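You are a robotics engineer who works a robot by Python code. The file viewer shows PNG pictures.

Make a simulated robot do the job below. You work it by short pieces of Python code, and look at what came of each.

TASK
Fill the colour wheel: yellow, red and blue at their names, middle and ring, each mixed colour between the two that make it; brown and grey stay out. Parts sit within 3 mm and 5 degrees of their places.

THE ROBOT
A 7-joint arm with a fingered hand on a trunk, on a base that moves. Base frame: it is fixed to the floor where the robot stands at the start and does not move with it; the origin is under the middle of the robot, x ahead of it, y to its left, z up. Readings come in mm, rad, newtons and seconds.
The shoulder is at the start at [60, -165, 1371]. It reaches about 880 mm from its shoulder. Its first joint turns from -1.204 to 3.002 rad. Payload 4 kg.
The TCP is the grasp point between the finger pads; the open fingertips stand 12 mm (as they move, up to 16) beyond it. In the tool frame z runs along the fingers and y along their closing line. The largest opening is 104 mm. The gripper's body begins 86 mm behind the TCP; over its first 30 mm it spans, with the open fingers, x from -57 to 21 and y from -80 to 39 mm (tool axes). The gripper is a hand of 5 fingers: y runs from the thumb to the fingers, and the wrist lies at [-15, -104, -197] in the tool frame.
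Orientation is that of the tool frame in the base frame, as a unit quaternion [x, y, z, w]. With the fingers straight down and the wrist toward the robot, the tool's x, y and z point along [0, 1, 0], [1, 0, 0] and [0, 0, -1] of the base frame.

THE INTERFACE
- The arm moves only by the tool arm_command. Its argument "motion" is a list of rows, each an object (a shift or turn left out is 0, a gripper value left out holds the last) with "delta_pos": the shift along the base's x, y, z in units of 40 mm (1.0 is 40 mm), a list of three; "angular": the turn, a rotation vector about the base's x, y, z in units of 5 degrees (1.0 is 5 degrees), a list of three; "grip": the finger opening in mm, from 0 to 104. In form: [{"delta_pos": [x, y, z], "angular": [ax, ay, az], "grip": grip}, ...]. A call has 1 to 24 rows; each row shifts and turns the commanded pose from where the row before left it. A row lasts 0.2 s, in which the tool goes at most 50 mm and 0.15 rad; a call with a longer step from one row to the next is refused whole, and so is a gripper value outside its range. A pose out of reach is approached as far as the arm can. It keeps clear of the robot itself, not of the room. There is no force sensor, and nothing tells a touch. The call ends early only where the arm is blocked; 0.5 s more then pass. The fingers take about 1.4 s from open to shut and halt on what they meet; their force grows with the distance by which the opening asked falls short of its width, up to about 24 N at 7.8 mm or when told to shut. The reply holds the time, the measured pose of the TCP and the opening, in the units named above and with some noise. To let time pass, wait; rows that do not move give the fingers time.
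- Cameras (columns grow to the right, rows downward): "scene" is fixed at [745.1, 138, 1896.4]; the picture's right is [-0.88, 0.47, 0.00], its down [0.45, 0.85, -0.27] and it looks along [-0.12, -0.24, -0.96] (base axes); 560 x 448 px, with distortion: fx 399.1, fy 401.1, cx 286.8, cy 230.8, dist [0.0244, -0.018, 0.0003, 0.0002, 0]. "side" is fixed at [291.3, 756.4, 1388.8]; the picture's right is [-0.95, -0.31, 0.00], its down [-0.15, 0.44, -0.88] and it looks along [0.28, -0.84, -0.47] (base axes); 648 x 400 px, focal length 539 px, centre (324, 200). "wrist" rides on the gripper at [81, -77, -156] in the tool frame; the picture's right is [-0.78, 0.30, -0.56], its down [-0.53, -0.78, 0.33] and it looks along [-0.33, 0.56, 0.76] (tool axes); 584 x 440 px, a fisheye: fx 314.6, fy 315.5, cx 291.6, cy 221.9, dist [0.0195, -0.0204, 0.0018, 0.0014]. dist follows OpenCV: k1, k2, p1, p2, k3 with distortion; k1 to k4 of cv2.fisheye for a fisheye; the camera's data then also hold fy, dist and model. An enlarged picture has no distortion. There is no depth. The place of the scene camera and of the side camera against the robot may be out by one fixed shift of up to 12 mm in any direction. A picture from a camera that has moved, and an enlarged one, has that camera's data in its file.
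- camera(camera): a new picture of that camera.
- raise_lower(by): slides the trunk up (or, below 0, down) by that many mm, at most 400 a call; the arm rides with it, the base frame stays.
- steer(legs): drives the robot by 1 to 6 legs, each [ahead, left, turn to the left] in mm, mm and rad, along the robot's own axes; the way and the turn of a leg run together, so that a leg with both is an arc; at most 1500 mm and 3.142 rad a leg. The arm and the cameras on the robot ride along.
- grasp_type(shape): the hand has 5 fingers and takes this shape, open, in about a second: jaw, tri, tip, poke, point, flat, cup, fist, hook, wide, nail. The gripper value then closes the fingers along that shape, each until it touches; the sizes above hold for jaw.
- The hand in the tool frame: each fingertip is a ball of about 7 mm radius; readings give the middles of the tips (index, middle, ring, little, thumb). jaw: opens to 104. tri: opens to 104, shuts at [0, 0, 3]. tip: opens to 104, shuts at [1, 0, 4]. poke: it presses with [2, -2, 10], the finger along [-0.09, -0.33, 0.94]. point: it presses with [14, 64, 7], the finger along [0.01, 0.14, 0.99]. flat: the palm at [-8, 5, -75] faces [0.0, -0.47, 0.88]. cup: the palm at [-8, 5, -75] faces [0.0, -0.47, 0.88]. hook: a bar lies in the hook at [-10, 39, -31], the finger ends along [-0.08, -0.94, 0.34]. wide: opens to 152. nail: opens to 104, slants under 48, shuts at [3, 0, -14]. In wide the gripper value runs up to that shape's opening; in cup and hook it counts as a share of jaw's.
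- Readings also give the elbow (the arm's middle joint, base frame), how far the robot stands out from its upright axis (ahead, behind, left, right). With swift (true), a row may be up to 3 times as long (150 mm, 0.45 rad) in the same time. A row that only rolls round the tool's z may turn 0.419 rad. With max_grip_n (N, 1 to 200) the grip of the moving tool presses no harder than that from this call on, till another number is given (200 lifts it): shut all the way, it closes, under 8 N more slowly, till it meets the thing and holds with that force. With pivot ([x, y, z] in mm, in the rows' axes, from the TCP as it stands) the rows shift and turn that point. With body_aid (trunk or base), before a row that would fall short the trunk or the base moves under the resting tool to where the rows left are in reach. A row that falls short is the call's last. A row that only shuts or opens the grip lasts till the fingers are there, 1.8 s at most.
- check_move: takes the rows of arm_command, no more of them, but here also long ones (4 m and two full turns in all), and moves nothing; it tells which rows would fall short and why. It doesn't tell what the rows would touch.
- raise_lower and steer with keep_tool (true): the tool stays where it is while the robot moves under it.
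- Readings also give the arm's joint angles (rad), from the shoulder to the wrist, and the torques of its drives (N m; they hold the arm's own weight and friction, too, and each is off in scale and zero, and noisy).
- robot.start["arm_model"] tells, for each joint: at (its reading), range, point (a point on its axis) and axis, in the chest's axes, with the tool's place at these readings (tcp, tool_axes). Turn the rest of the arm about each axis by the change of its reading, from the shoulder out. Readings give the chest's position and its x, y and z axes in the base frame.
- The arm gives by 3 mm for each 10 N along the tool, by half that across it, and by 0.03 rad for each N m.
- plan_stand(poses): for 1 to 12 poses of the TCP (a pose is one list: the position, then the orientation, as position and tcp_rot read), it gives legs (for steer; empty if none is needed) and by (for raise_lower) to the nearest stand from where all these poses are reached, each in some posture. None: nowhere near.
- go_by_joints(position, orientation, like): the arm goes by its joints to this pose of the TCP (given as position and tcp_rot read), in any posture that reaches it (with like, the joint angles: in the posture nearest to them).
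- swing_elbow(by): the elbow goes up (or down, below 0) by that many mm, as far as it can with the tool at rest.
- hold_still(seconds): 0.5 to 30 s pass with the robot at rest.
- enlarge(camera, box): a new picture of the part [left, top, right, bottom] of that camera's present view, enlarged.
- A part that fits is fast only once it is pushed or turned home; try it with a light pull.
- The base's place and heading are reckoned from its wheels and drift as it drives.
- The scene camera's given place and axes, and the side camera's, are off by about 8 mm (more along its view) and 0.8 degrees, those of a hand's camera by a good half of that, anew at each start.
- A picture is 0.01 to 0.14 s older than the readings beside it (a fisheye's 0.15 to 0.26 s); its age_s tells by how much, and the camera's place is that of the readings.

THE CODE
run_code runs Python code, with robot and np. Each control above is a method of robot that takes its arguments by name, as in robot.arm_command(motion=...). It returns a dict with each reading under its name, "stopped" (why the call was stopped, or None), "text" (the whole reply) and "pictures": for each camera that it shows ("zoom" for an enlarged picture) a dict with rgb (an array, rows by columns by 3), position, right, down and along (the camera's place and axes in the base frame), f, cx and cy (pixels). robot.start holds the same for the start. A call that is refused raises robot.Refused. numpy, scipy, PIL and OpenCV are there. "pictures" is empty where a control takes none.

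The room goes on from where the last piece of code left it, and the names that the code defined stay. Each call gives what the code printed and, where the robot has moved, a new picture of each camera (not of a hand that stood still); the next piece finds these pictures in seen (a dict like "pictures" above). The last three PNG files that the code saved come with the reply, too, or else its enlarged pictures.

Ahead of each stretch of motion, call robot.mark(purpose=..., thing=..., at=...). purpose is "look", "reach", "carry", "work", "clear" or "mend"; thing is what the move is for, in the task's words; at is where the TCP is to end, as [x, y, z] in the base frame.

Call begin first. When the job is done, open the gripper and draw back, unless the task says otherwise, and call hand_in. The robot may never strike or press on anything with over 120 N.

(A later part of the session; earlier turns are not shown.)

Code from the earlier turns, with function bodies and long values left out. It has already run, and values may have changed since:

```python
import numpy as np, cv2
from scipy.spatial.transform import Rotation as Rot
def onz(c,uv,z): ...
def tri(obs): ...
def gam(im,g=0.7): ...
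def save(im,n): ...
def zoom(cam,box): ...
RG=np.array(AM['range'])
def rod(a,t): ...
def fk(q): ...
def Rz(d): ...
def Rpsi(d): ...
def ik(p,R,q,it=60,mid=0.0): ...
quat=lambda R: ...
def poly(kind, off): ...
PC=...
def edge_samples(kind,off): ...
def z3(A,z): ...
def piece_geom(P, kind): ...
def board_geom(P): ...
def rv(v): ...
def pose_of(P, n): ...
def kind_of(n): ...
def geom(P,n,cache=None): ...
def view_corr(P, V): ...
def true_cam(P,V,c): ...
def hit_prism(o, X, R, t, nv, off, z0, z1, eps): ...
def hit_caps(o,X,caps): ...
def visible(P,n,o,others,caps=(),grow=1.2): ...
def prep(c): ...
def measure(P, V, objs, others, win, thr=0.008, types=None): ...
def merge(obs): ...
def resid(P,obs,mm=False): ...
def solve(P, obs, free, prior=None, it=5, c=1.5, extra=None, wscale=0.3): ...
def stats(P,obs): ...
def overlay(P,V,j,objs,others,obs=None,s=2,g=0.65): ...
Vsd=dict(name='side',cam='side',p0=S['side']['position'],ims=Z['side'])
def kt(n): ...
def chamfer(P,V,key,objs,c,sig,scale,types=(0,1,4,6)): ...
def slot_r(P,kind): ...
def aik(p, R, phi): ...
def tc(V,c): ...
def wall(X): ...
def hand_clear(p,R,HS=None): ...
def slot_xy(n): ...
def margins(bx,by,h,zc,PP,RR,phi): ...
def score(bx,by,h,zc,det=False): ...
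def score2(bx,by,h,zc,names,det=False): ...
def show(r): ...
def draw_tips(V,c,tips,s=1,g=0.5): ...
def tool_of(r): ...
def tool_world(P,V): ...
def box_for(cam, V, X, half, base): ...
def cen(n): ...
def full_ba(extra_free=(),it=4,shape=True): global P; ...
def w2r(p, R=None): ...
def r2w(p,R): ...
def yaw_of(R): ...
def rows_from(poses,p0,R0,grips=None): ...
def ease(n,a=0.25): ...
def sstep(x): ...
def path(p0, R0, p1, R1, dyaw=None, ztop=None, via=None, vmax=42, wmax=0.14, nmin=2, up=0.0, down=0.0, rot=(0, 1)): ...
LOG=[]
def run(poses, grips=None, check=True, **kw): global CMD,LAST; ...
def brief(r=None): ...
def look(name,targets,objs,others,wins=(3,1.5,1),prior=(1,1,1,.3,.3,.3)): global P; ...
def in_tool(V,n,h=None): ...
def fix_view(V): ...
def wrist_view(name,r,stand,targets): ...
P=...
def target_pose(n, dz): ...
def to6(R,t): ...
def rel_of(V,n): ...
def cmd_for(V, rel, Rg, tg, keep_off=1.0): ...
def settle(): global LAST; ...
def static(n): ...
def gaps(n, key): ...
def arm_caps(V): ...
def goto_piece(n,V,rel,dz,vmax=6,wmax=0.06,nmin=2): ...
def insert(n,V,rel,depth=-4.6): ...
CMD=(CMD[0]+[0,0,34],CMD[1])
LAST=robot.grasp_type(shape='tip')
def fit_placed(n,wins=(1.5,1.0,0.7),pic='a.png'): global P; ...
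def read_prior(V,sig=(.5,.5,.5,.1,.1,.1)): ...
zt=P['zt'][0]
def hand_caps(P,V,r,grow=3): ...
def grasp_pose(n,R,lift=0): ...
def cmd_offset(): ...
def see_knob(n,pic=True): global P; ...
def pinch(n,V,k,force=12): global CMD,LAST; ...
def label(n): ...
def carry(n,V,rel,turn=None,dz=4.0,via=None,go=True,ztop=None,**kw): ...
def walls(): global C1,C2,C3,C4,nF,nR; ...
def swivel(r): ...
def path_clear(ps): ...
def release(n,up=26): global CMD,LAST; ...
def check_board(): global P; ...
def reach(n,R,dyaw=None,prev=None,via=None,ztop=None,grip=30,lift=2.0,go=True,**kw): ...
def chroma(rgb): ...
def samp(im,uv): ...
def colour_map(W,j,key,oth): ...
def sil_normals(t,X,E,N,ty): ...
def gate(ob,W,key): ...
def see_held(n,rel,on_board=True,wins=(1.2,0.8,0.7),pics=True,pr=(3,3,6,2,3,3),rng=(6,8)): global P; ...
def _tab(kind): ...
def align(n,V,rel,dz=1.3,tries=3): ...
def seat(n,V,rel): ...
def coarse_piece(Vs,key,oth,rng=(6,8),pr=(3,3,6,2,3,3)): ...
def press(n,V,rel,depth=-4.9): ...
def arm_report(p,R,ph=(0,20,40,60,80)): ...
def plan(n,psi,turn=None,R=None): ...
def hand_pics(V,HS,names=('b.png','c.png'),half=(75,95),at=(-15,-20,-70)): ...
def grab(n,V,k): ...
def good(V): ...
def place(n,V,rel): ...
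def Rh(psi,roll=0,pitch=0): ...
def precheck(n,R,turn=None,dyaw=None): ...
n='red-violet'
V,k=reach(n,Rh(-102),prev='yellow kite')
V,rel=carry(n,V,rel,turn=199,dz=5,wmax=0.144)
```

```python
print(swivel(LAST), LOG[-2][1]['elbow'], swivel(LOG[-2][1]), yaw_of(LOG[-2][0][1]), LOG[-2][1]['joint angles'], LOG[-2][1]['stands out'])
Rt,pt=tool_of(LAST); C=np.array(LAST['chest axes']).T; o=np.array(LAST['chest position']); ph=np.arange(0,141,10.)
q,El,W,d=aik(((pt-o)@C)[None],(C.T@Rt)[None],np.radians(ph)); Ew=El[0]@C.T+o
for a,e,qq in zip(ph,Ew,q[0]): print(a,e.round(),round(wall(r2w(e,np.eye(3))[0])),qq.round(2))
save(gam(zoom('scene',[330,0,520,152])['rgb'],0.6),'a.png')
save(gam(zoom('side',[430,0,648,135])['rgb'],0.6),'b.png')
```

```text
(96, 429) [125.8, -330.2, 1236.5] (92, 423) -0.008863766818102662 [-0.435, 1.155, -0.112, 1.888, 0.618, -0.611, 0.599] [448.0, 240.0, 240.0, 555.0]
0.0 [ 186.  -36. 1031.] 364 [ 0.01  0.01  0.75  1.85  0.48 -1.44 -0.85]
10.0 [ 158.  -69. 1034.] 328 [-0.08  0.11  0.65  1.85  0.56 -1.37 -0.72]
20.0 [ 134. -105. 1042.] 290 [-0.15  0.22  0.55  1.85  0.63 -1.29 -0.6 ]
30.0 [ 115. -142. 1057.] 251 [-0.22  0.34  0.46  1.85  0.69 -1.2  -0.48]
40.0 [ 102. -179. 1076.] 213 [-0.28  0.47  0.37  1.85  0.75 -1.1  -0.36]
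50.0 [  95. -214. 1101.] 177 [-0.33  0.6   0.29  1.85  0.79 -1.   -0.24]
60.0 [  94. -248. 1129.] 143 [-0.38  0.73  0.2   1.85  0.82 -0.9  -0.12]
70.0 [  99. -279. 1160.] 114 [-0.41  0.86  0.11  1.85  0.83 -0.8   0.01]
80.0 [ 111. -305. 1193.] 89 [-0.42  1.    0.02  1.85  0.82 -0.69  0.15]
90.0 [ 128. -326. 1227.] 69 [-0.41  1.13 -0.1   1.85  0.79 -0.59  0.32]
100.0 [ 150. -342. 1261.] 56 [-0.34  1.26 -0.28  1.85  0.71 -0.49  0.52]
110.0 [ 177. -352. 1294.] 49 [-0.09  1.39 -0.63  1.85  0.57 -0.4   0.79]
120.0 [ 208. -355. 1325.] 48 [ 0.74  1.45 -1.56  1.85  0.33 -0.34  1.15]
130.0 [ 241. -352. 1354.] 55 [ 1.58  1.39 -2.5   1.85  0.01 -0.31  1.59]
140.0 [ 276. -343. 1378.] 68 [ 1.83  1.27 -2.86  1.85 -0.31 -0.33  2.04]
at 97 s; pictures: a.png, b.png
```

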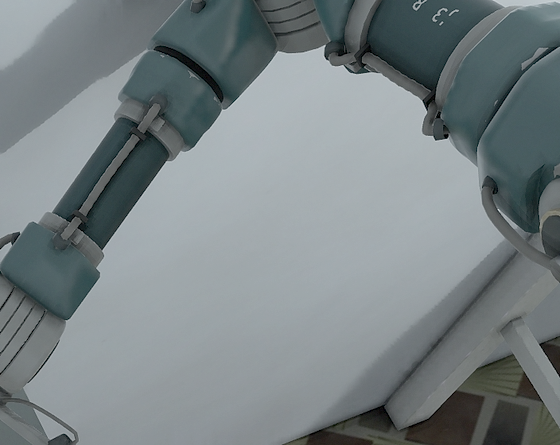

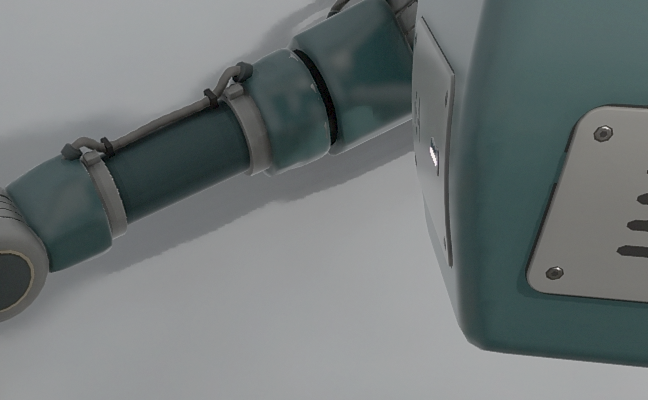

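```python
# long moves of the log: start state, end state
MV=[]
for i in range(1,len(LOG)):
    (c0,r0),(c1,r1)=LOG[i-1],LOG[i]
    if np.linalg.norm(np.array(r1['position'])-r0['position'])>60: MV.append((r0,r1))
def chest(r): return np.array(r['chest axes']).T,np.array(r['chest position'])
def sim(q,poses,C,o,w=np.ones(7),c=np.zeros(7),gain=0.0,sub=2):
    q=np.array(q,float); out=[]; Wi=1/w; p0,R0_=fk(q)[:2]
    for p,R in poses:
        p=(p-o)@C; R=C.T@R
        for s in range(1,sub+1):
            pt_=p0+(p-p0)*s/sub; Rt_=rv(Rot.from_matrix(R@R0_.T).as_rotvec()*s/sub)@R0_
            for it in range(2):
                pp,RR_,pts,axs=fk(q); e=np.r_[(pt_-pp)/300,Rot.from_matrix(Rt_@RR_.T).as_rotvec()]
                J=np.vstack([np.cross(axs,pp-pts).T/300,axs.T]); Jp=(J*Wi).T@np.linalg.inv((J*Wi)@J.T+1e-5*np.eye(6))
                q=q+Jp@e+((np.eye(7)-Jp@J)@(-gain*(q-c)) if it==0 else 0)
        p0,R0_=p,R; out.append(q.copy())
    return np.array(out)
for r0,r1 in MV:
    Ra,pa=tool_of(r0); Rb,pb=tool_of(r1); ps=path(pa,Ra,pb,Rb,ztop=zt+72,down=0.1); C,o=chest(r0)
    qs=sim(r0['joint angles'],ps,C,o); r2=dict(r1); r2['joint angles']=qs[-1]
    print(swivel(r0)[0],'->',swivel(r1)[0],'min-norm',swivel(r2)[0],np.round(r1['joint angles'],2),'yaw',round(yaw_of(Rb)),'elbow z',round(r1['elbow'][2]))
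```

```text
48 -> 20 min-norm 18 [ 0.05  0.25 -0.07  1.7   0.52 -1.12 -0.4 ] yaw 26 elbow z 1041
22 -> 8 min-norm -2 [-0.5   0.23 -0.26  2.27  0.06 -1.08  0.  ] yaw 20 elbow z 1069
10 -> 36 min-norm 36 [ 0.11  0.47 -0.15  1.59  0.69 -1.01 -0.36] yaw 25 elbow z 1070
36 -> 38 min-norm 38 [-0.7   0.23  0.08  2.16  0.19 -0.81  0.07] yaw 0 elbow z 1103
38 -> 42 min-norm 42 [ 0.43  0.51 -0.34  1.22  1.1  -1.12 -0.96] yaw 53 elbow z 1106
40 -> 76 min-norm 78 [-0.68  0.7   0.4   1.71  1.46 -0.92 -1.19] yaw 38 elbow z 1161
76 -> 22 min-norm -6 [ 0.55  0.16 -0.36  1.09 -0.32 -1.38  1.34] yaw -59 elbow z 1090
22 -> 78 min-norm 74 [-0.67  0.76  0.24  1.83  0.1  -1.    1.18] yaw -52 elbow z 1167
78 -> 20 min-norm 20 [ 0.55  0.16 -0.31  1.08 -0.33 -1.8   1.71] yaw -94 elbow z 1093
20 -> 40 min-norm 40 [-0.04  0.51  0.08  1.55 -0.13 -1.63  1.68] yaw -102 elbow z 1072
40 -> 92 min-norm 94 [-0.44  1.16 -0.11  1.89  0.62 -0.61  0.6 ] yaw 0 elbow z 1236
at 97 s; pictures: none, as the robot has not moved
```

```python
def predict(ps,q=None,st=None):
    C,o=chest(st or LAST); qs=sim(LAST['joint angles'] if q is None else q,ps,C,o)
    E=np.array([r2w(fk(x)[2][3]@C.T+o,np.eye(3))[0] for x in qs]); jm=np.minimum(qs-RG[:,0],RG[:,1]-qs)
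    return dict(elbow_wall=round(wall(E).min()),end_wall=round(wall(E[-1])),elbow_zmin=round(E[:,2].min()),jm=round(jm.min(),2),j=int(jm.min(0).argmin())+1,hand=path_clear(ps),q=qs[-1].round(2),elbow=E[-1].round())
_run=run
def run(poses,grips=None,check=True,**kw):
    if check:
        pr=predict(poses); print('  predicted',pr)
        assert pr['elbow_wall']>100 and pr['hand']>5,'too near a wall'
    return _run(poses,grips,check,**kw)
Rg,tg=target_pose(n,5); p1,R1=cmd_for(V,rel,Rg,tg); print(yaw_of(R1),yaw_of(CMD[1]))
ps=path(CMD[0],CMD[1],p1,R1,ztop=CMD[0][2],down=0.12)
for a,qq,e in zip(ph,q[0],Ew):
    if 10<=a<=70: print(a,round(e[2]-LAST['elbow'][2]),predict(ps,qq))
```

```text
96.62596742138143 7.703470143681926
10.0 -221 {'elbow_wall': 233, 'end_wall': 237, 'elbow_zmin': 1034, 'jm': np.float64(0.19), 'j': 6, 'hand': np.float64(108.6), 'q': array([ 0.2 ,  0.45,  0.1 ,  1.35,  1.04, -1.78, -1.79]), 'elbow': array([ 251., -167., 1075.])}
20.0 -212 {'elbow_wall': 207, 'end_wall': 214, 'elbow_zmin': 1044, 'jm': np.float64(0.28), 'j': 6, 'hand': np.float64(108.6), 'q': array([ 0.2 ,  0.53, -0.  ,  1.35,  1.15, -1.7 , -1.75]), 'elbow': array([ 248., -190., 1087.])}
30.0 -198 {'elbow_wall': 182, 'end_wall': 194, 'elbow_zmin': 1059, 'jm': np.float64(0.36), 'j': 6, 'hand': np.float64(108.6), 'q': array([ 0.2 ,  0.61, -0.11,  1.35,  1.25, -1.63, -1.72]), 'elbow': array([ 246., -210., 1100.])}
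40.0 -178 {'elbow_wall': 157, 'end_wall': 176, 'elbow_zmin': 1079, 'jm': np.float64(0.43), 'j': 6, 'hand': np.float64(108.6), 'q': array([ 0.22,  0.68, -0.21,  1.35,  1.34, -1.56, -1.7 ]), 'elbow': array([ 247., -227., 1113.])}
50.0 -154 {'elbow_wall': 133, 'end_wall': 162, 'elbow_zmin': 1104, 'jm': np.float64(0.5), 'j': 6, 'hand': np.float64(108.6), 'q': array([ 0.24,  0.74, -0.3 ,  1.35,  1.42, -1.49, -1.69]), 'elbow': array([ 249., -242., 1127.])}
60.0 -126 {'elbow_wall': 109, 'end_wall': 151, 'elbow_zmin': 1133, 'jm': np.float64(0.56), 'j': 6, 'hand': np.float64(108.6), 'q': array([ 0.26,  0.79, -0.39,  1.35,  1.49, -1.43, -1.68]), 'elbow': array([ 252., -253., 1139.])}
70.0 -95 {'elbow_wall': 87, 'end_wall': 142, 'elbow_zmin': 1150, 'jm': np.float64(0.61), 'j': 6, 'hand': np.float64(108.6), 'q': array([ 0.29,  0.83, -0.47,  1.35,  1.55, -1.38, -1.68]), 'elbow': array([ 255., -262., 1150.])}
at 97 s; pictures: none, as the robot has not moved
```

```python
robot.mark(purpose='mend',thing='red-violet ring piece: elbow away from the wall',at=LAST['position'])
LAST=robot.swing_elbow(by=-180); print(LAST['text']); settle(); Rt,pt=tool_of(LAST); print(swivel(LAST)); brief()
V,rel=see_held(n,rel,on_board=False)
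```

```text
time: 99.0
position: [513.7, -220.6, 906.4]
tcp_rot: [0.658, 0.753, -0.001, -0.002]
gripper_width: 5.5
shape: tip
fingertips: [[0.6, 9.8, 5.1], [-8.8, -3.5, -58.0], [-25.9, -4.9, -65.3], [-37.0, -5.5, -72.1], [0.9, -13.1, 2.6]]
joint angles: [-0.288, 0.469, 0.367, 1.861, 0.744, -1.1, -0.353]
joint torques: [5.74, 8.5, 2.66, 6.18, 0.14, 0.62, 0.05]
elbow: [99.9, -176.6, 1076.8]
trunk travel left (down, up): [-866.0, 44.0]
robot x, y, heading: [105.1, 143.9, -0.002]
stands out: [452.0, 240.0, 240.0, 444.0]
chest position: [108.6, 142.6, 1371.5]
chest axes: [[1.0, -0.0013, -0.0007], [0.0013, 1.0, 0.0032], [0.0007, -0.0032, 1.0]]
(40, 430)
t 99.5 pos [ 515.4 -220.2  907.9] err [1.6 0.5 1.7] [0. 0. 0.] yaw 7.7 grip 5.5 q [-0.29  0.47  0.36  1.86  0.74 -1.1  -0.35] elbow [97.8, -179.2, 1079.4] chest z 1371.5
w44 {('w44', 'board'): (900, 0.071), ('w44', 'pc'): (634, 0.236)} vs reading [-0.99 -0.08 -0.93  0.01 -0.03 -0.06]
  held q 0.72 {('w44', 'pc'): (48, 0.083), ('side', 'pc'): (49, 0.133), ('scene', 'pc'): (41, 0.069)} sd [0.08 0.09 0.26 0.16 0.42 0.38] fine-coarse [-0.06  0.15 -0.17  0.38 -0.66 -0.01]
  slip [0.49 0.71 0.85] [0.98 0.46 4.57]
at 99 s; pictures: scene, wrist, side, a.png
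```

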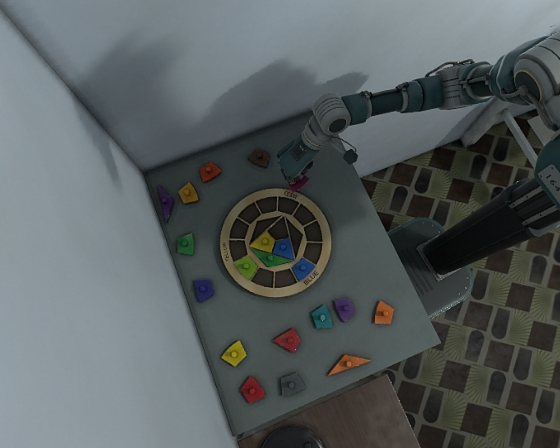

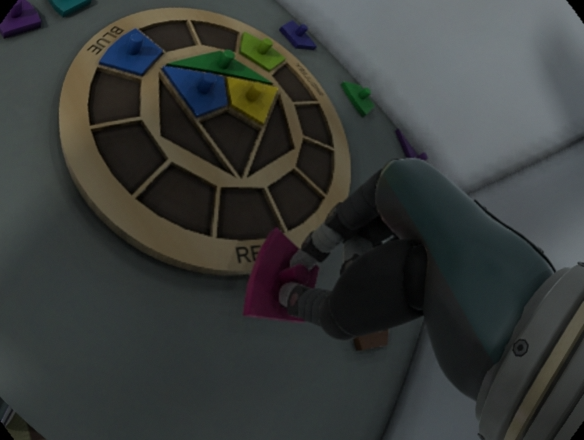

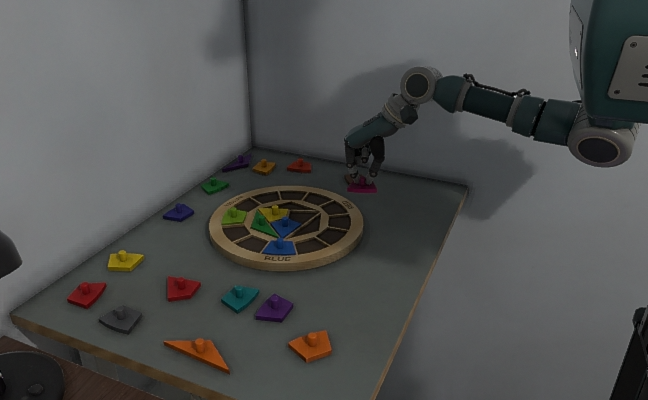

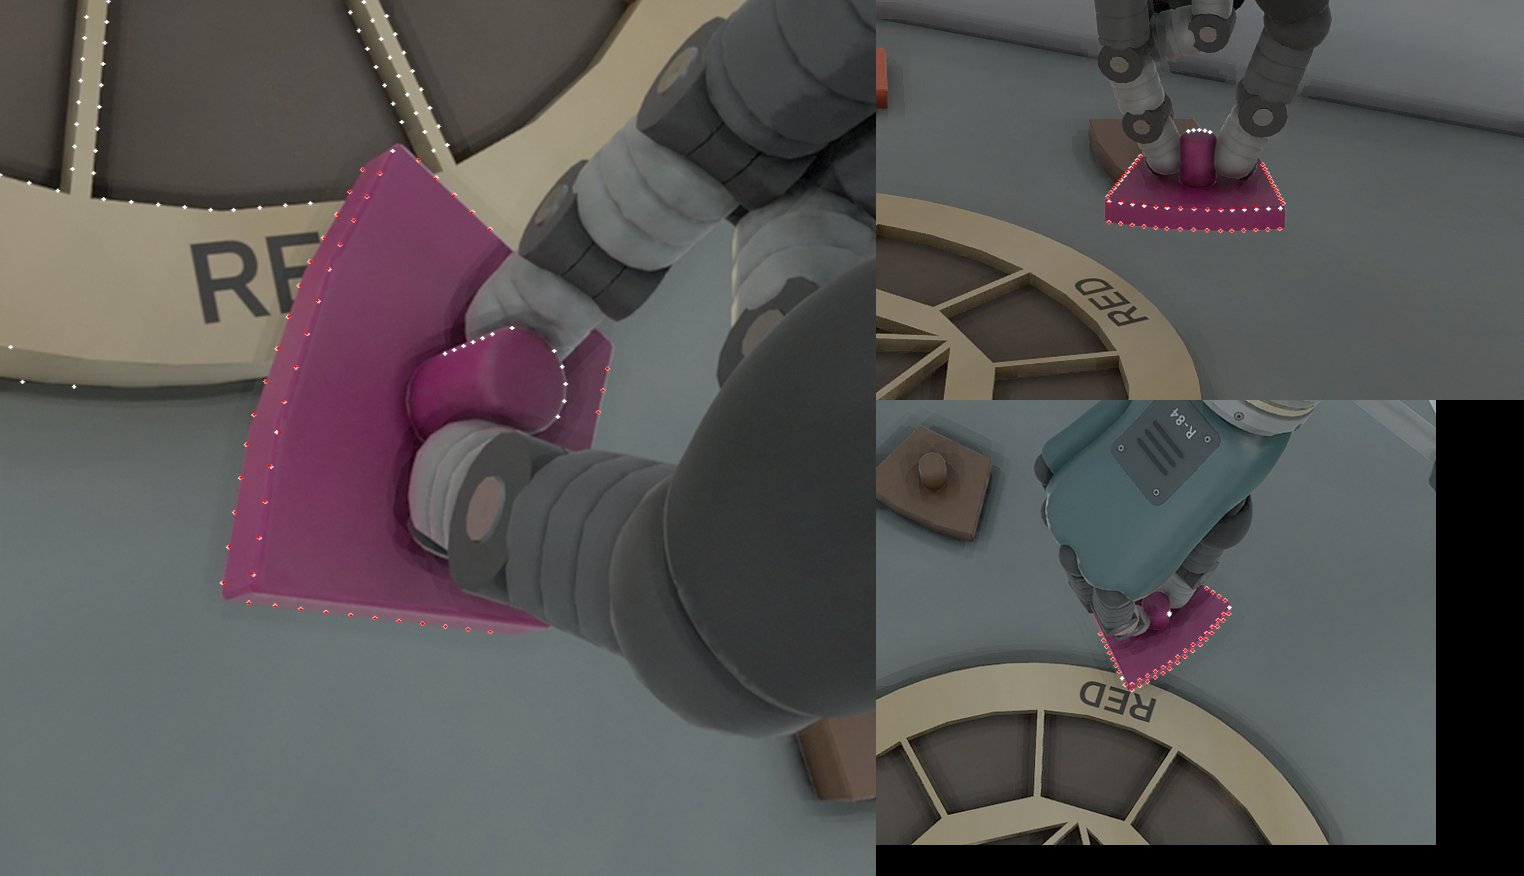

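```python
V,rel=carry(n,V,rel,dz=5,ztop=CMD[0][2],up=0.0,down=0.12)
V,rel,ok=place(n,V,rel); print(swivel(LAST))
```

```text
predicted {'elbow_wall': 156, 'end_wall': 179, 'elbow_zmin': 1082, 'jm': np.float64(0.39), 'j': 6, 'hand': np.float64(105.7), 'q': array([ 0.25,  0.68, -0.24,  1.31,  1.36, -1.6 , -1.78]), 'elbow': array([ 256., -226., 1117.])}
t 103.1 pos [ 536.1 -133.9  876.6] err [-0.5  0.4  2.2] [-0.09  0.07 -0.05] yaw 101.1 grip 5.5 q [ 0.25  0.68 -0.24  1.32  1.37 -1.59 -1.76] elbow [250.4, -230.9, 1115.9] chest z 1371.3
14 rows [0.6, 9.8, 5.1] [0.9, -13.1, 2.6]
w45 {('w45', 'board'): (381, 0.045), ('w45', 'pc'): (4, 0.086)} vs reading [ 0.22 -1.52 -1.56  0.02  0.01 -0.04]
  held q 0.70 {('w45', 'pc'): (44, 0.046), ('side', 'pc'): (45, 0.075), ('scene', 'pc'): (7, 0.09)} sd [0.09 0.12 0.23 0.14 0.36 0.45] fine-coarse [-0.11  0.13  0.38 -0.14  0.63 -0.29]
  slip [-0.2   0.01  0.29] [-0.03 -0.66 -0.19]
   {'dxy': array([-0.76, -1.51]), 'dyaw': np.float64(0.14), 'h': np.float64(4.54), 'hmin': np.float64(4.33), 'hmax': np.float64(4.78), 'tilt': array([ 0.08, -0.55]), 'gap': np.float64(-0.64)}
w46 {('w46', 'board'): (374, 0.05), ('w46', 'pc'): (4, 0.078)} vs reading [-0.73  0.24 -0.16 -0.1  -0.11 -0.08]
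  held q 0.65 {('w46', 'pc'): (35, 0.042), ('side', 'pc'): (45, 0.171), ('scene', 'pc'): (9, 0.123)} sd [0.1  0.12 0.26 0.15 0.37 0.5 ] fine-coarse [ 0.22 -0.7  -0.08 -0.39  0.65  1.01]
  slip [ 0.12 -0.06 -0.16] [ 0.07  0.06 -0.1 ]
   {'dxy': array([-0.22,  0.47]), 'dyaw': np.float64(0.21), 'h': np.float64(1.2), 'hmin': np.float64(1.03), 'hmax': np.float64(1.32), 'tilt': array([ 0.28, -0.01]), 'gap': np.float64(0.15)}
t 106.0 pos [ 537.8 -134.   865.2] err [-0.  -0.9 -0.2] [0.09 0.07 0.3 ] yaw 101.1 grip 5.5 q [ 0.26  0.67 -0.26  1.29  1.35 -1.58 -1.78] elbow [255.0, -228.5, 1115.2] chest z 1371.2
w47 {('w47', 'board'): (371, 0.047), ('w47', 'pc'): (3, 0.078)} vs reading [-0.42 -0.25  0.65 -0.14 -0.18 -0.09]
  held q 1.00 {('w47', 'pc'): (11, 0.055), ('side', 'pc'): (32, 0.104), ('scene', 'pc'): (4, 0.27)} sd [0.14 0.19 0.42 0.16 0.36 0.61] fine-coarse [ 0.16 -0.04  0.06  0.26 -0.18 -0.58]
  slip [-0.15 -0.06 -0.26] [ 0.29 -0.53 -0.07]
   {'dxy': array([ 0.21, -0.6 ]), 'dyaw': np.float64(0.27), 'h': np.float64(-4.23), 'hmin': np.float64(-4.77), 'hmax': np.float64(-3.77), 'tilt': array([-0.52, -0.72]), 'gap': np.float64(-0.06)}
seated True
(52, 553)
at 106 s; pictures: scene, wrist, side, a.png
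```

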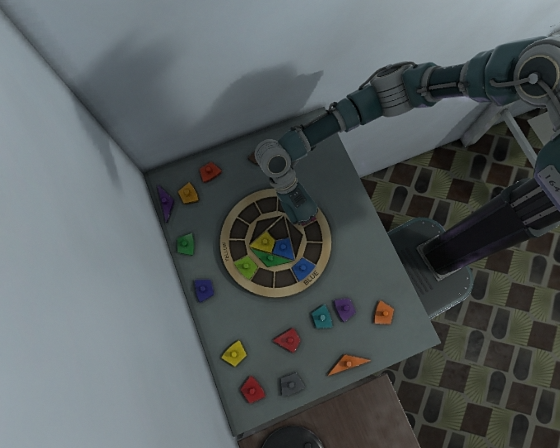

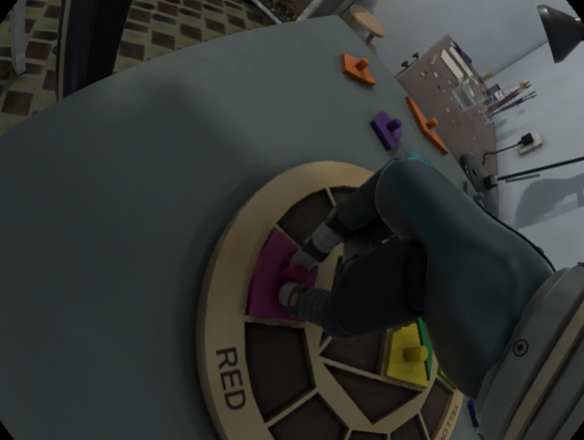

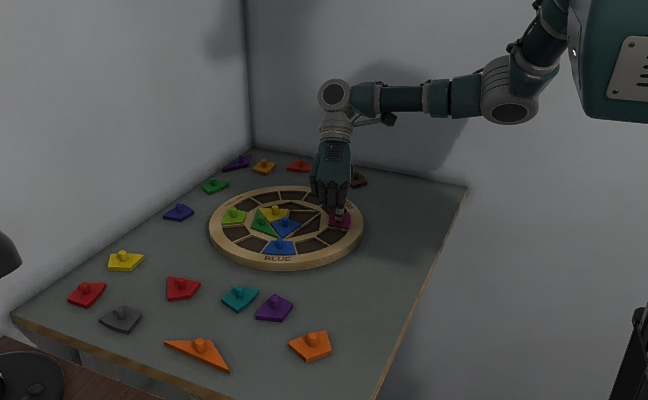

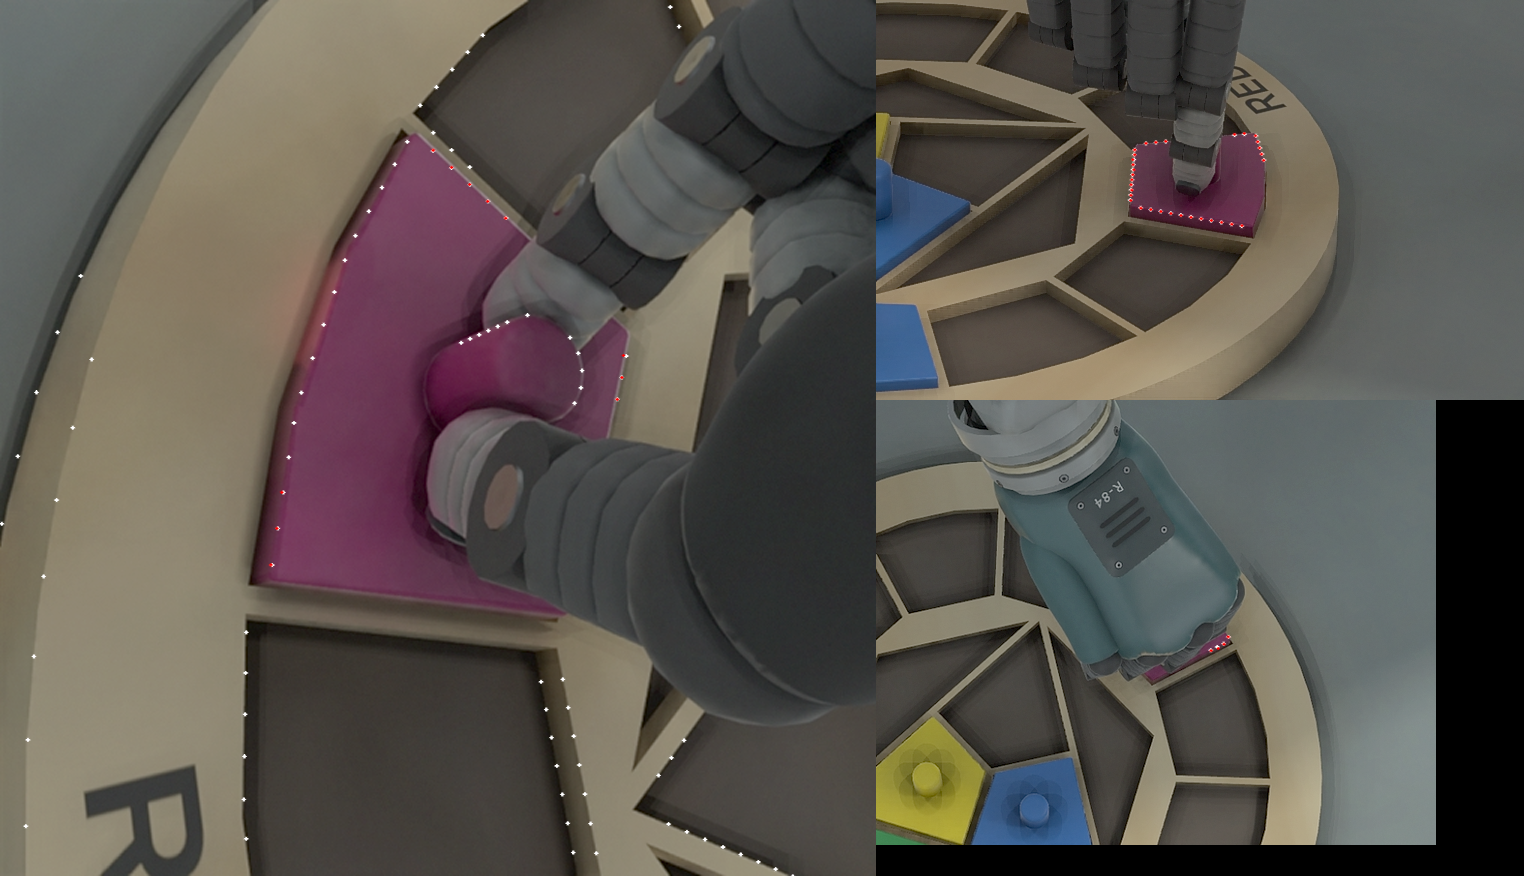

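```python
def turn_of(n,turn=None):
    d=(P['board'][2]+PC[n][4]-P['p_'+n][2]+180)%360-180
    return d if turn is None else d+360*round((turn-d)/360)
def chain(seq,q=None,start=None,st=None,psi0=None,verbose=True):
    q=LAST['joint angles'] if q is None else q; p,R=start or CMD; psi0=yaw_of(R) if psi0 is None else psi0; worst=[999,9,999]
    for n,psi,Rp,turn in seq:
        d=turn_of(n,turn); pg,Rg=grasp_pose(n,Rp); pl,Rl=w2r(target_pose(n,17)[1],Rz(d)@Rp)
        for nm,ps in(('pick',path(p,R,pg,Rg,dyaw=psi-psi0,ztop=zt+70,down=0.12)),('place',path(pg,Rg,pl,Rl,dyaw=d,ztop=zt+76,up=0.1,down=0.1))):
            pr=predict(ps,q,st); q=pr['q']; C,o=chest(st or LAST)
            rr={'tcp_rot':quat(ps[-1][1]),'position':ps[-1][0],'chest axes':C.T,'chest position':o,'joint angles':q}; sw=swivel(rr)
            if verbose: print('%-14s %-5s psi %4d rows %2d swivel %s'%(n,nm,psi+(d if nm=='place' else 0),len(ps),sw),{k:pr[k] for k in('elbow_wall','elbow_zmin','j')},'jm',float(pr['jm']),'hand',float(pr['hand']),q)
            worst=[min(worst[0],pr['elbow_wall']),min(worst[1],pr['jm']),min(worst[2],655-sw[1])]
        p,R,psi0=pl,Rl,psi+d
    return q,(p,R),worst
chain([('blue-green',80,Rh(80),None),('orange tri',0,Rh(0),None),('orange',25,Rh(25),None),('violet',-50,Rh(-50),170),('red kite',80,Rh(80),None)]); print()
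chain([('violet',115,Rh(115),-190),('orange tri',0,Rh(0),None),('orange',40,Rh(40),None),('blue-green',60,Rh(60),None),('red kite',50,Rh(50),None)]);
```

```text
blue-green     pick  psi   80 rows 10 swivel (26, 558) {'elbow_wall': 179, 'elbow_zmin': 1072, 'j': 6} jm 0.41 hand 156.7 [ 0.42  0.21 -0.47  1.26  0.94 -1.24 -1.14]
blue-green     place psi  -15 rows 15 swivel (0, 499) {'elbow_wall': 310, 'elbow_zmin': 1038, 'j': 2} jm 0.39 hand 214.3 [ 0.16 -0.01 -0.07  1.55 -0.22 -1.1   0.38]
orange tri     pick  psi    0 rows 10 swivel (-16, 544) {'elbow_wall': 392, 'elbow_zmin': 1038, 'j': 2} jm 0.08 hand 215.4 [ 0.15 -0.31 -0.43  1.33 -0.54 -1.04  0.56]
orange tri     place psi   24 rows 14 swivel (34, 538) {'elbow_wall': 227, 'elbow_zmin': 1036, 'j': 2} jm 0.08 hand 169.4 [ 0.19  0.48  0.01  1.37  0.84 -1.03 -0.64]
orange         pick  psi   25 rows 13 swivel (-12, 422) {'elbow_wall': 229, 'elbow_zmin': 1033, 'j': 2} jm 0.36 hand 174.4 [-0.26 -0.03 -0.47  1.88 -0.15 -1.02  0.  ]
orange         place psi   -4 rows 14 swivel (22, 536) {'elbow_wall': 262, 'elbow_zmin': 1033, 'j': 2} jm 0.36 hand 168.6 [ 0.19  0.36  0.16  1.38  0.42 -0.99 -0.17]
violet         pick  psi  -50 rows 12 swivel (-36, 503) {'elbow_wall': 267, 'elbow_zmin': 1032, 'j': 2} jm -0.07 hand 175.3 [-0.06 -0.46 -0.21  1.53 -1.05 -1.28  1.17]
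violet         place psi  120 rows 24 swivel (54, 549) {'elbow_wall': 184, 'elbow_zmin': 1031, 'j': 2} jm -0.07 hand 215.8 [ 0.38  0.64 -0.49  1.3   1.35 -1.65 -1.91]
red kite       pick  psi   80 rows 10 swivel (28, 643) {'elbow_wall': 195, 'elbow_zmin': 1113, 'j': 6} jm 0.34 hand 145.9 [ 0.8   0.06 -0.52  0.59  1.07 -1.12 -1.39]
red kite       place psi  -27 rows 17 swivel (16, 471) {'elbow_wall': 273, 'elbow_zmin': 1040, 'j': 2} jm 0.48 hand 145.9 [ 0.02  0.22  0.01  1.68 -0.1  -1.14  0.55]

violet         pick  psi  115 rows 10 swivel (32, 557) {'elbow_wall': 179, 'elbow_zmin': 1079, 'j': 6} jm 0.39 hand 157.1 [ 0.46  0.24 -0.61  1.26  1.09 -1.51 -1.56]
violet         place psi  -74 rows 26 swivel (-30, 449) {'elbow_wall': 272, 'elbow_zmin': 1033, 'j': 2} jm 0.01 hand 255.0 [-0.01 -0.39  0.25  1.77 -0.92 -1.31  1.05]
orange tri     pick  psi    0 rows 12 swivel (-26, 544) {'elbow_wall': 508, 'elbow_zmin': 1055, 'j': 2} jm -0.04 hand 277.6 [ 0.11 -0.42 -0.3   1.33 -0.62 -0.98  0.45]
orange tri     place psi   24 rows 14 swivel (22, 538) {'elbow_wall': 262, 'elbow_zmin': 1035, 'j': 2} jm -0.02 hand 169.4 [ 0.2   0.36  0.15  1.37  0.74 -1.12 -0.73]
orange         pick  psi   40 rows 13 swivel (-12, 424) {'elbow_wall': 263, 'elbow_zmin': 1032, 'j': 2} jm 0.35 hand 174.1 [-0.24 -0.05 -0.39  1.87  0.1  -1.06 -0.39]
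orange         place psi   10 rows 14 swivel (18, 550) {'elbow_wall': 265, 'elbow_zmin': 1032, 'j': 2} jm 0.35 hand 142.3 [ 0.23  0.35  0.24  1.3   0.61 -1.06 -0.58]
blue-green     pick  psi   60 rows 11 swivel (12, 530) {'elbow_wall': 267, 'elbow_zmin': 1048, 'j': 2} jm 0.49 hand 146.8 [ 0.26  0.09 -0.27  1.41  0.64 -1.19 -0.87]
blue-green     place psi  -35 rows 15 swivel (-20, 511) {'elbow_wall': 361, 'elbow_zmin': 1037, 'j': 2} jm 0.13 hand 214.7 [ 0.19 -0.26  0.12  1.5  -0.62 -1.11  0.59]
red kite       pick  psi   50 rows 13 swivel (6, 601) {'elbow_wall': 403, 'elbow_zmin': 1048, 'j': 2} jm 0.14 hand 146.3 [ 0.53 -0.02 -0.21  0.99  0.55 -1.03 -0.82]
red kite       place psi  -57 rows 17 swivel (-18, 490) {'elbow_wall': 394, 'elbow_zmin': 1040, 'j': 2} jm 0.19 hand 146.3 [ 0.16 -0.21  0.31  1.6  -0.67 -1.2   0.75]
at 106 s; pictures: none, as the robot has not moved
```

```python
zl=zoom('wrist',[440,0,584,200]); zl2=zoom('side',[0,215,108,290]); save(gam(zl['rgb'],0.6),'a.png'); save(gam(zl2['rgb'],0.6),'b.png'); save(gam(V['base']['rgb'][:220,380:].repeat(4,0).repeat(4,1),0.6),'c.png')
```

```text
at 106 s; pictures: a.png, b.png, c.png
```

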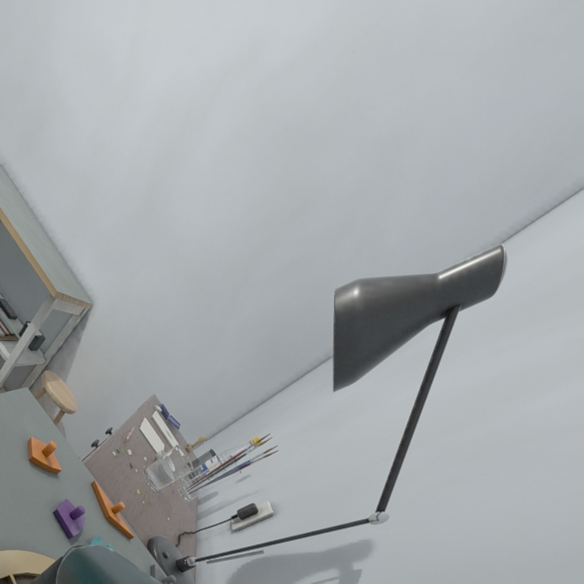

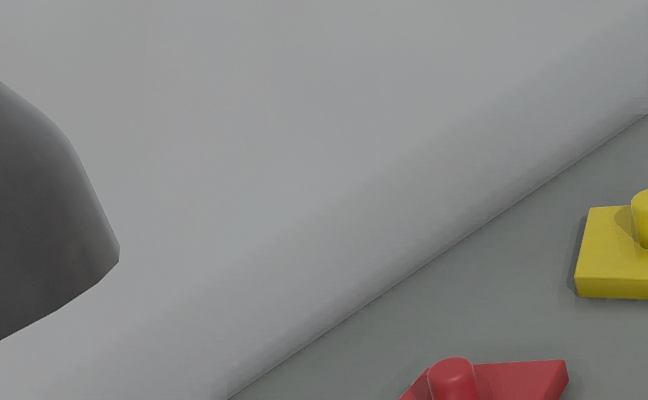

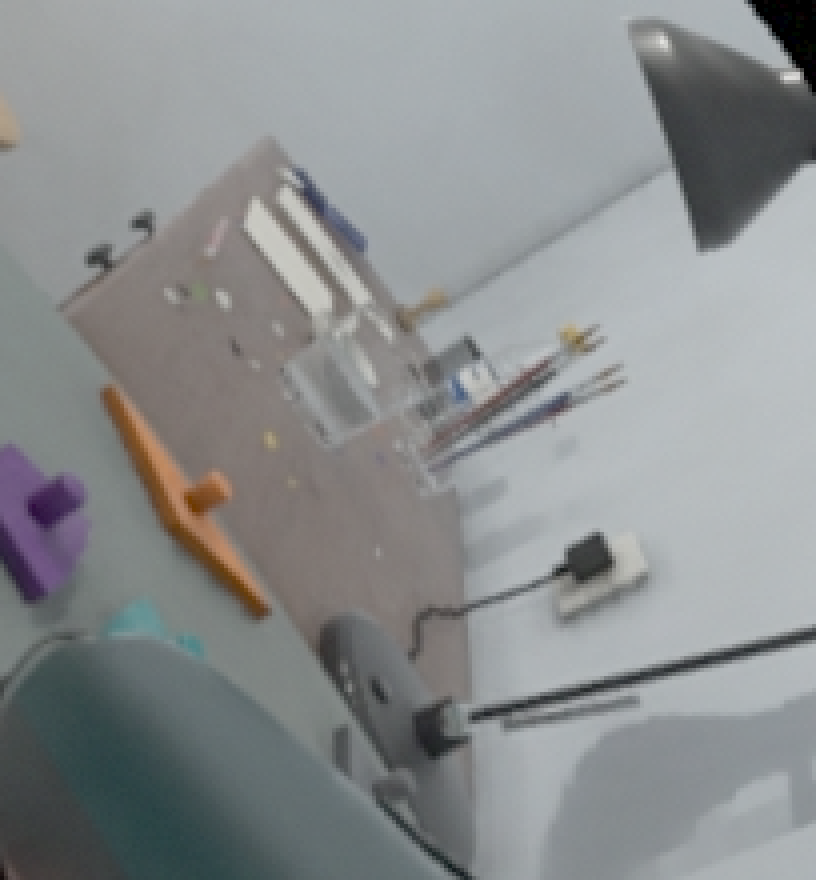

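```python
for uv in [(333,292),(333,340),(333,390)]:
    print(uv,[np.round(x) for x in tri([(tc(V,zl),uv),(tc(Vsd,zl2),(118,258))])])
OFF=np.array([0,0,-0.8])
def reach(n,R,dyaw=None,prev=None,via=None,ztop=None,grip=30,lift=2.0,go=True,**kw):
    p1,R1=grasp_pose(n,R,lift); p1=p1+OFF
    ps=path(CMD[0],CMD[1],p1,R1,dyaw=dyaw,ztop=ztop or max(zt+68,CMD[0][2]),via=via,**{**dict(up=0.0,down=0.12),**kw})
    if not go: return ps
    robot.mark(purpose='reach',thing=label(n),at=(p1-[0,0,lift]).round(1).tolist())
    run(ps,[grip]*len(ps)); settle(); brief(); print('rows',len(ps),'swivel',swivel(LAST))
    if prev: check_board(); fit_placed(prev,pic='b.png')
    return see_knob(n)
def do(prev,n,R,turn=None,dyaw=None,dz=5.3):
    global V,rel,ok,k
    if prev: release(prev)
    V,k=reach(n,R,dyaw=dyaw,prev=prev)
    assert np.abs(k[:2]).max()<4 and 2.5<k[2]<8,'knob off'
    V,rel=grab(n,V,k)
    V,rel=carry(n,V,rel,turn=turn,dz=dz)
    V,rel,ok=place(n,V,rel); print('swivel',swivel(LAST),'yaw',round(yaw_of(CMD[1])))
precheck('blue-green',Rh(80))
n='blue-green'; do('red-violet',n,Rh(80))
```

```text
(333, 292) [array([ 611.,  501., 1143.]), array([3., 3.])]
(333, 340) [array([ 655.,  468., 1117.]), array([2., 2.])]
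(333, 390) [array([ 702.,  431., 1089.]), array([8., 8.])]
blue-green 80 clear 156.7 214.3 every row is in reach
  predicted {'elbow_wall': 176, 'end_wall': 331, 'elbow_zmin': 1072, 'jm': np.float64(0.4), 'j': 6, 'hand': np.float64(163.2), 'q': array([ 0.42,  0.21, -0.47,  1.26,  0.94, -1.24, -1.13]), 'elbow': array([ 325.,  -80., 1072.])}
t 111.1 pos [627.2 130.3 853.7] err [-0.   0.1  1. ] [-0.11  0.03 -0.09] yaw 79.8 grip 28.8 q [ 0.42  0.22 -0.48  1.26  0.94 -1.25 -1.12] elbow [321.1, -80.2, 1071.1] chest z 1370.3
rows 10 swivel (26, 556)
board moved [ 0.01  0.02 -0.01] [0.04 0.05 0.03]
placed red-violet {('side', 'pc'): (53, 0.133), ('scene', 'pc'): (56, 0.07)} {'dxy': array([ 0.29, -0.14]), 'dyaw': np.float64(0.4), 'h': np.float64(-4.12), 'hmin': np.float64(-4.35), 'hmax': np.float64(-3.87), 'tilt': array([ 0.07, -0.58]), 'gap': np.float64(0.24)} [0.11 0.15 0.34 0.15 0.33 0.44]
w48 {('w48', 'board'): (35, 0.118), ('w48', 'pc'): (350, 0.089)} {('w48', 'pc'): (65, 0.069)} vs reading [-0.79 -0.35  0.8  -0.02 -0.07 -0.08] sd [0.08 0.07 0.15 0.06 0.08 0.05]
  knob in tool [-0.44  0.7   6.35]
t 112.9 pos [628.2 130.3 849.9] err [ 0.2 -0.2  0.3] [ 0.13  0.13 -0.2 ] yaw 79.7 grip 7.7 q [ 0.42  0.21 -0.48  1.25  0.94 -1.24 -1.13] elbow [320.7, -82.3, 1074.7] chest z 1370.3
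[1.8, 10.1, 3.2] [0.2, -12.3, 2.1]
w49 {('w49', 'board'): (30, 0.129), ('w49', 'pc'): (286, 0.089)} vs reading [-0.61 -0.15  2.17 -0.17 -0.19  0.05]
  held q 0.69 {('w49', 'pc'): (48, 0.041), ('side', 'pc'): (60, 0.1)} sd [0.11 0.09 0.24 0.13 0.34 0.38] fine-coarse [-0.02  0.11 -0.23  0.08 -0.48  0.02]
  slip [-0.1  -0.22  2.19] [0.21 0.16 0.23]
  knob [ 1.1  -0.65  3.94] turned [-0.58 -0.96 -0.19]
  predicted {'elbow_wall': 310, 'end_wall': 388, 'elbow_zmin': 1037, 'jm': np.float64(0.4), 'j': 2, 'hand': np.float64(213.8), 'q': array([ 0.16,  0.  , -0.07,  1.58, -0.21, -1.12,  0.37]), 'elbow': array([ 246.,  -14., 1037.])}
t 116.9 pos [667.   -6.  873.1] err [-0.1  0.6  0.1] [ 0.23 -0.09  0.05] yaw -15.1 grip 7.4 q [ 0.21  0.23 -0.33  1.58 -0.09 -1.16  0.65] elbow [252.6, -87.1, 1048.4] chest z 1371.3
15 rows [1.3, 10.2, 4.0] [-0.3, -14.1, 2.7]
w50 {('w50', 'board'): (222, 0.034), ('w50', 'pc'): (207, 0.122)} vs reading [ 0.57  0.7   0.6   0.08  0.11 -0.05]
  held q 0.63 {('w50', 'pc'): (33, 0.085), ('side', 'pc'): (60, 0.092), ('scene', 'pc'): (20, 0.502)} sd [0.11 0.16 0.29 0.17 0.38 0.3 ] fine-coarse [-0.03  0.37  0.16  0.16 -1.4  -0.34]
  slip [-0.43  0.27  0.02] [-0.05 -1.38  0.07]
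   {'dxy': array([0.97, 1.25]), 'dyaw': np.float64(0.08), 'h': np.float64(3.51), 'hmin': np.float64(3.09), 'hmax': np.float64(3.98), 'tilt': array([-1. ,  0.4]), 'gap': np.float64(-0.92)}
w51 {('w51', 'board'): (206, 0.03), ('w51', 'pc'): (215, 0.144)} vs reading [ 0.53 -0.07  0.18  0.1   0.06 -0.04]
  held q 0.65 {('w51', 'pc'): (33, 0.095), ('side', 'pc'): (60, 0.127), ('scene', 'pc'): (20, 0.055)} sd [0.11 0.13 0.27 0.16 0.34 0.29] fine-coarse [-0.27  0.55  0.45  0.25 -1.11 -0.52]
  slip [0.1  0.05 0.1 ] [ 0.03  0.17 -0.23]
   {'dxy': array([-0.17, -0.03]), 'dyaw': np.float64(0.32), 'h': np.float64(1.51), 'hmin': np.float64(1.47), 'hmax': np.float64(1.54), 'tilt': array([-0.02,  0.06]), 'gap': np.float64(0.37)}
t 119.8 pos [666.3  -8.7 866.1] err [ 0.2 -0.5  1.4] [ 0.16  0.1  -0.12] yaw -15.7 grip 7.5 q [ 0.2   0.23 -0.32  1.56 -0.08 -1.13  0.66] elbow [250.0, -92.5, 1050.9] chest z 1371.3
w52 {('w52', 'board'): (216, 0.035), ('w52', 'pc'): (219, 0.17)} vs reading [-0.2   0.79 -0.04 -0.    0.12  0.05]
  held q 1.00 {('w52', 'pc'): (15, 0.095), ('side', 'pc'): (34, 0.069), ('scene', 'pc'): (5, 0.167)} sd [0.18 0.21 0.4  0.22 0.37 0.33] fine-coarse [-0.06  0.47  0.52  0.15  0.52 -0.11]
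  slip [ 0.44 -0.19 -0.14] [ 0.05  0.53 -0.52]
   {'dxy': array([-0.37, -0.49]), 'dyaw': np.float64(0.36), 'h': np.float64(-4.05), 'hmin': np.float64(-4.32), 'hmax': np.float64(-3.81), 'tilt': array([0.56, 0.  ]), 'gap': np.float64(-0.03)}
seated True
swivel (20, 498) yaw -16
at 120 s; pictures: scene, wrist, side, b.png, a.png
```

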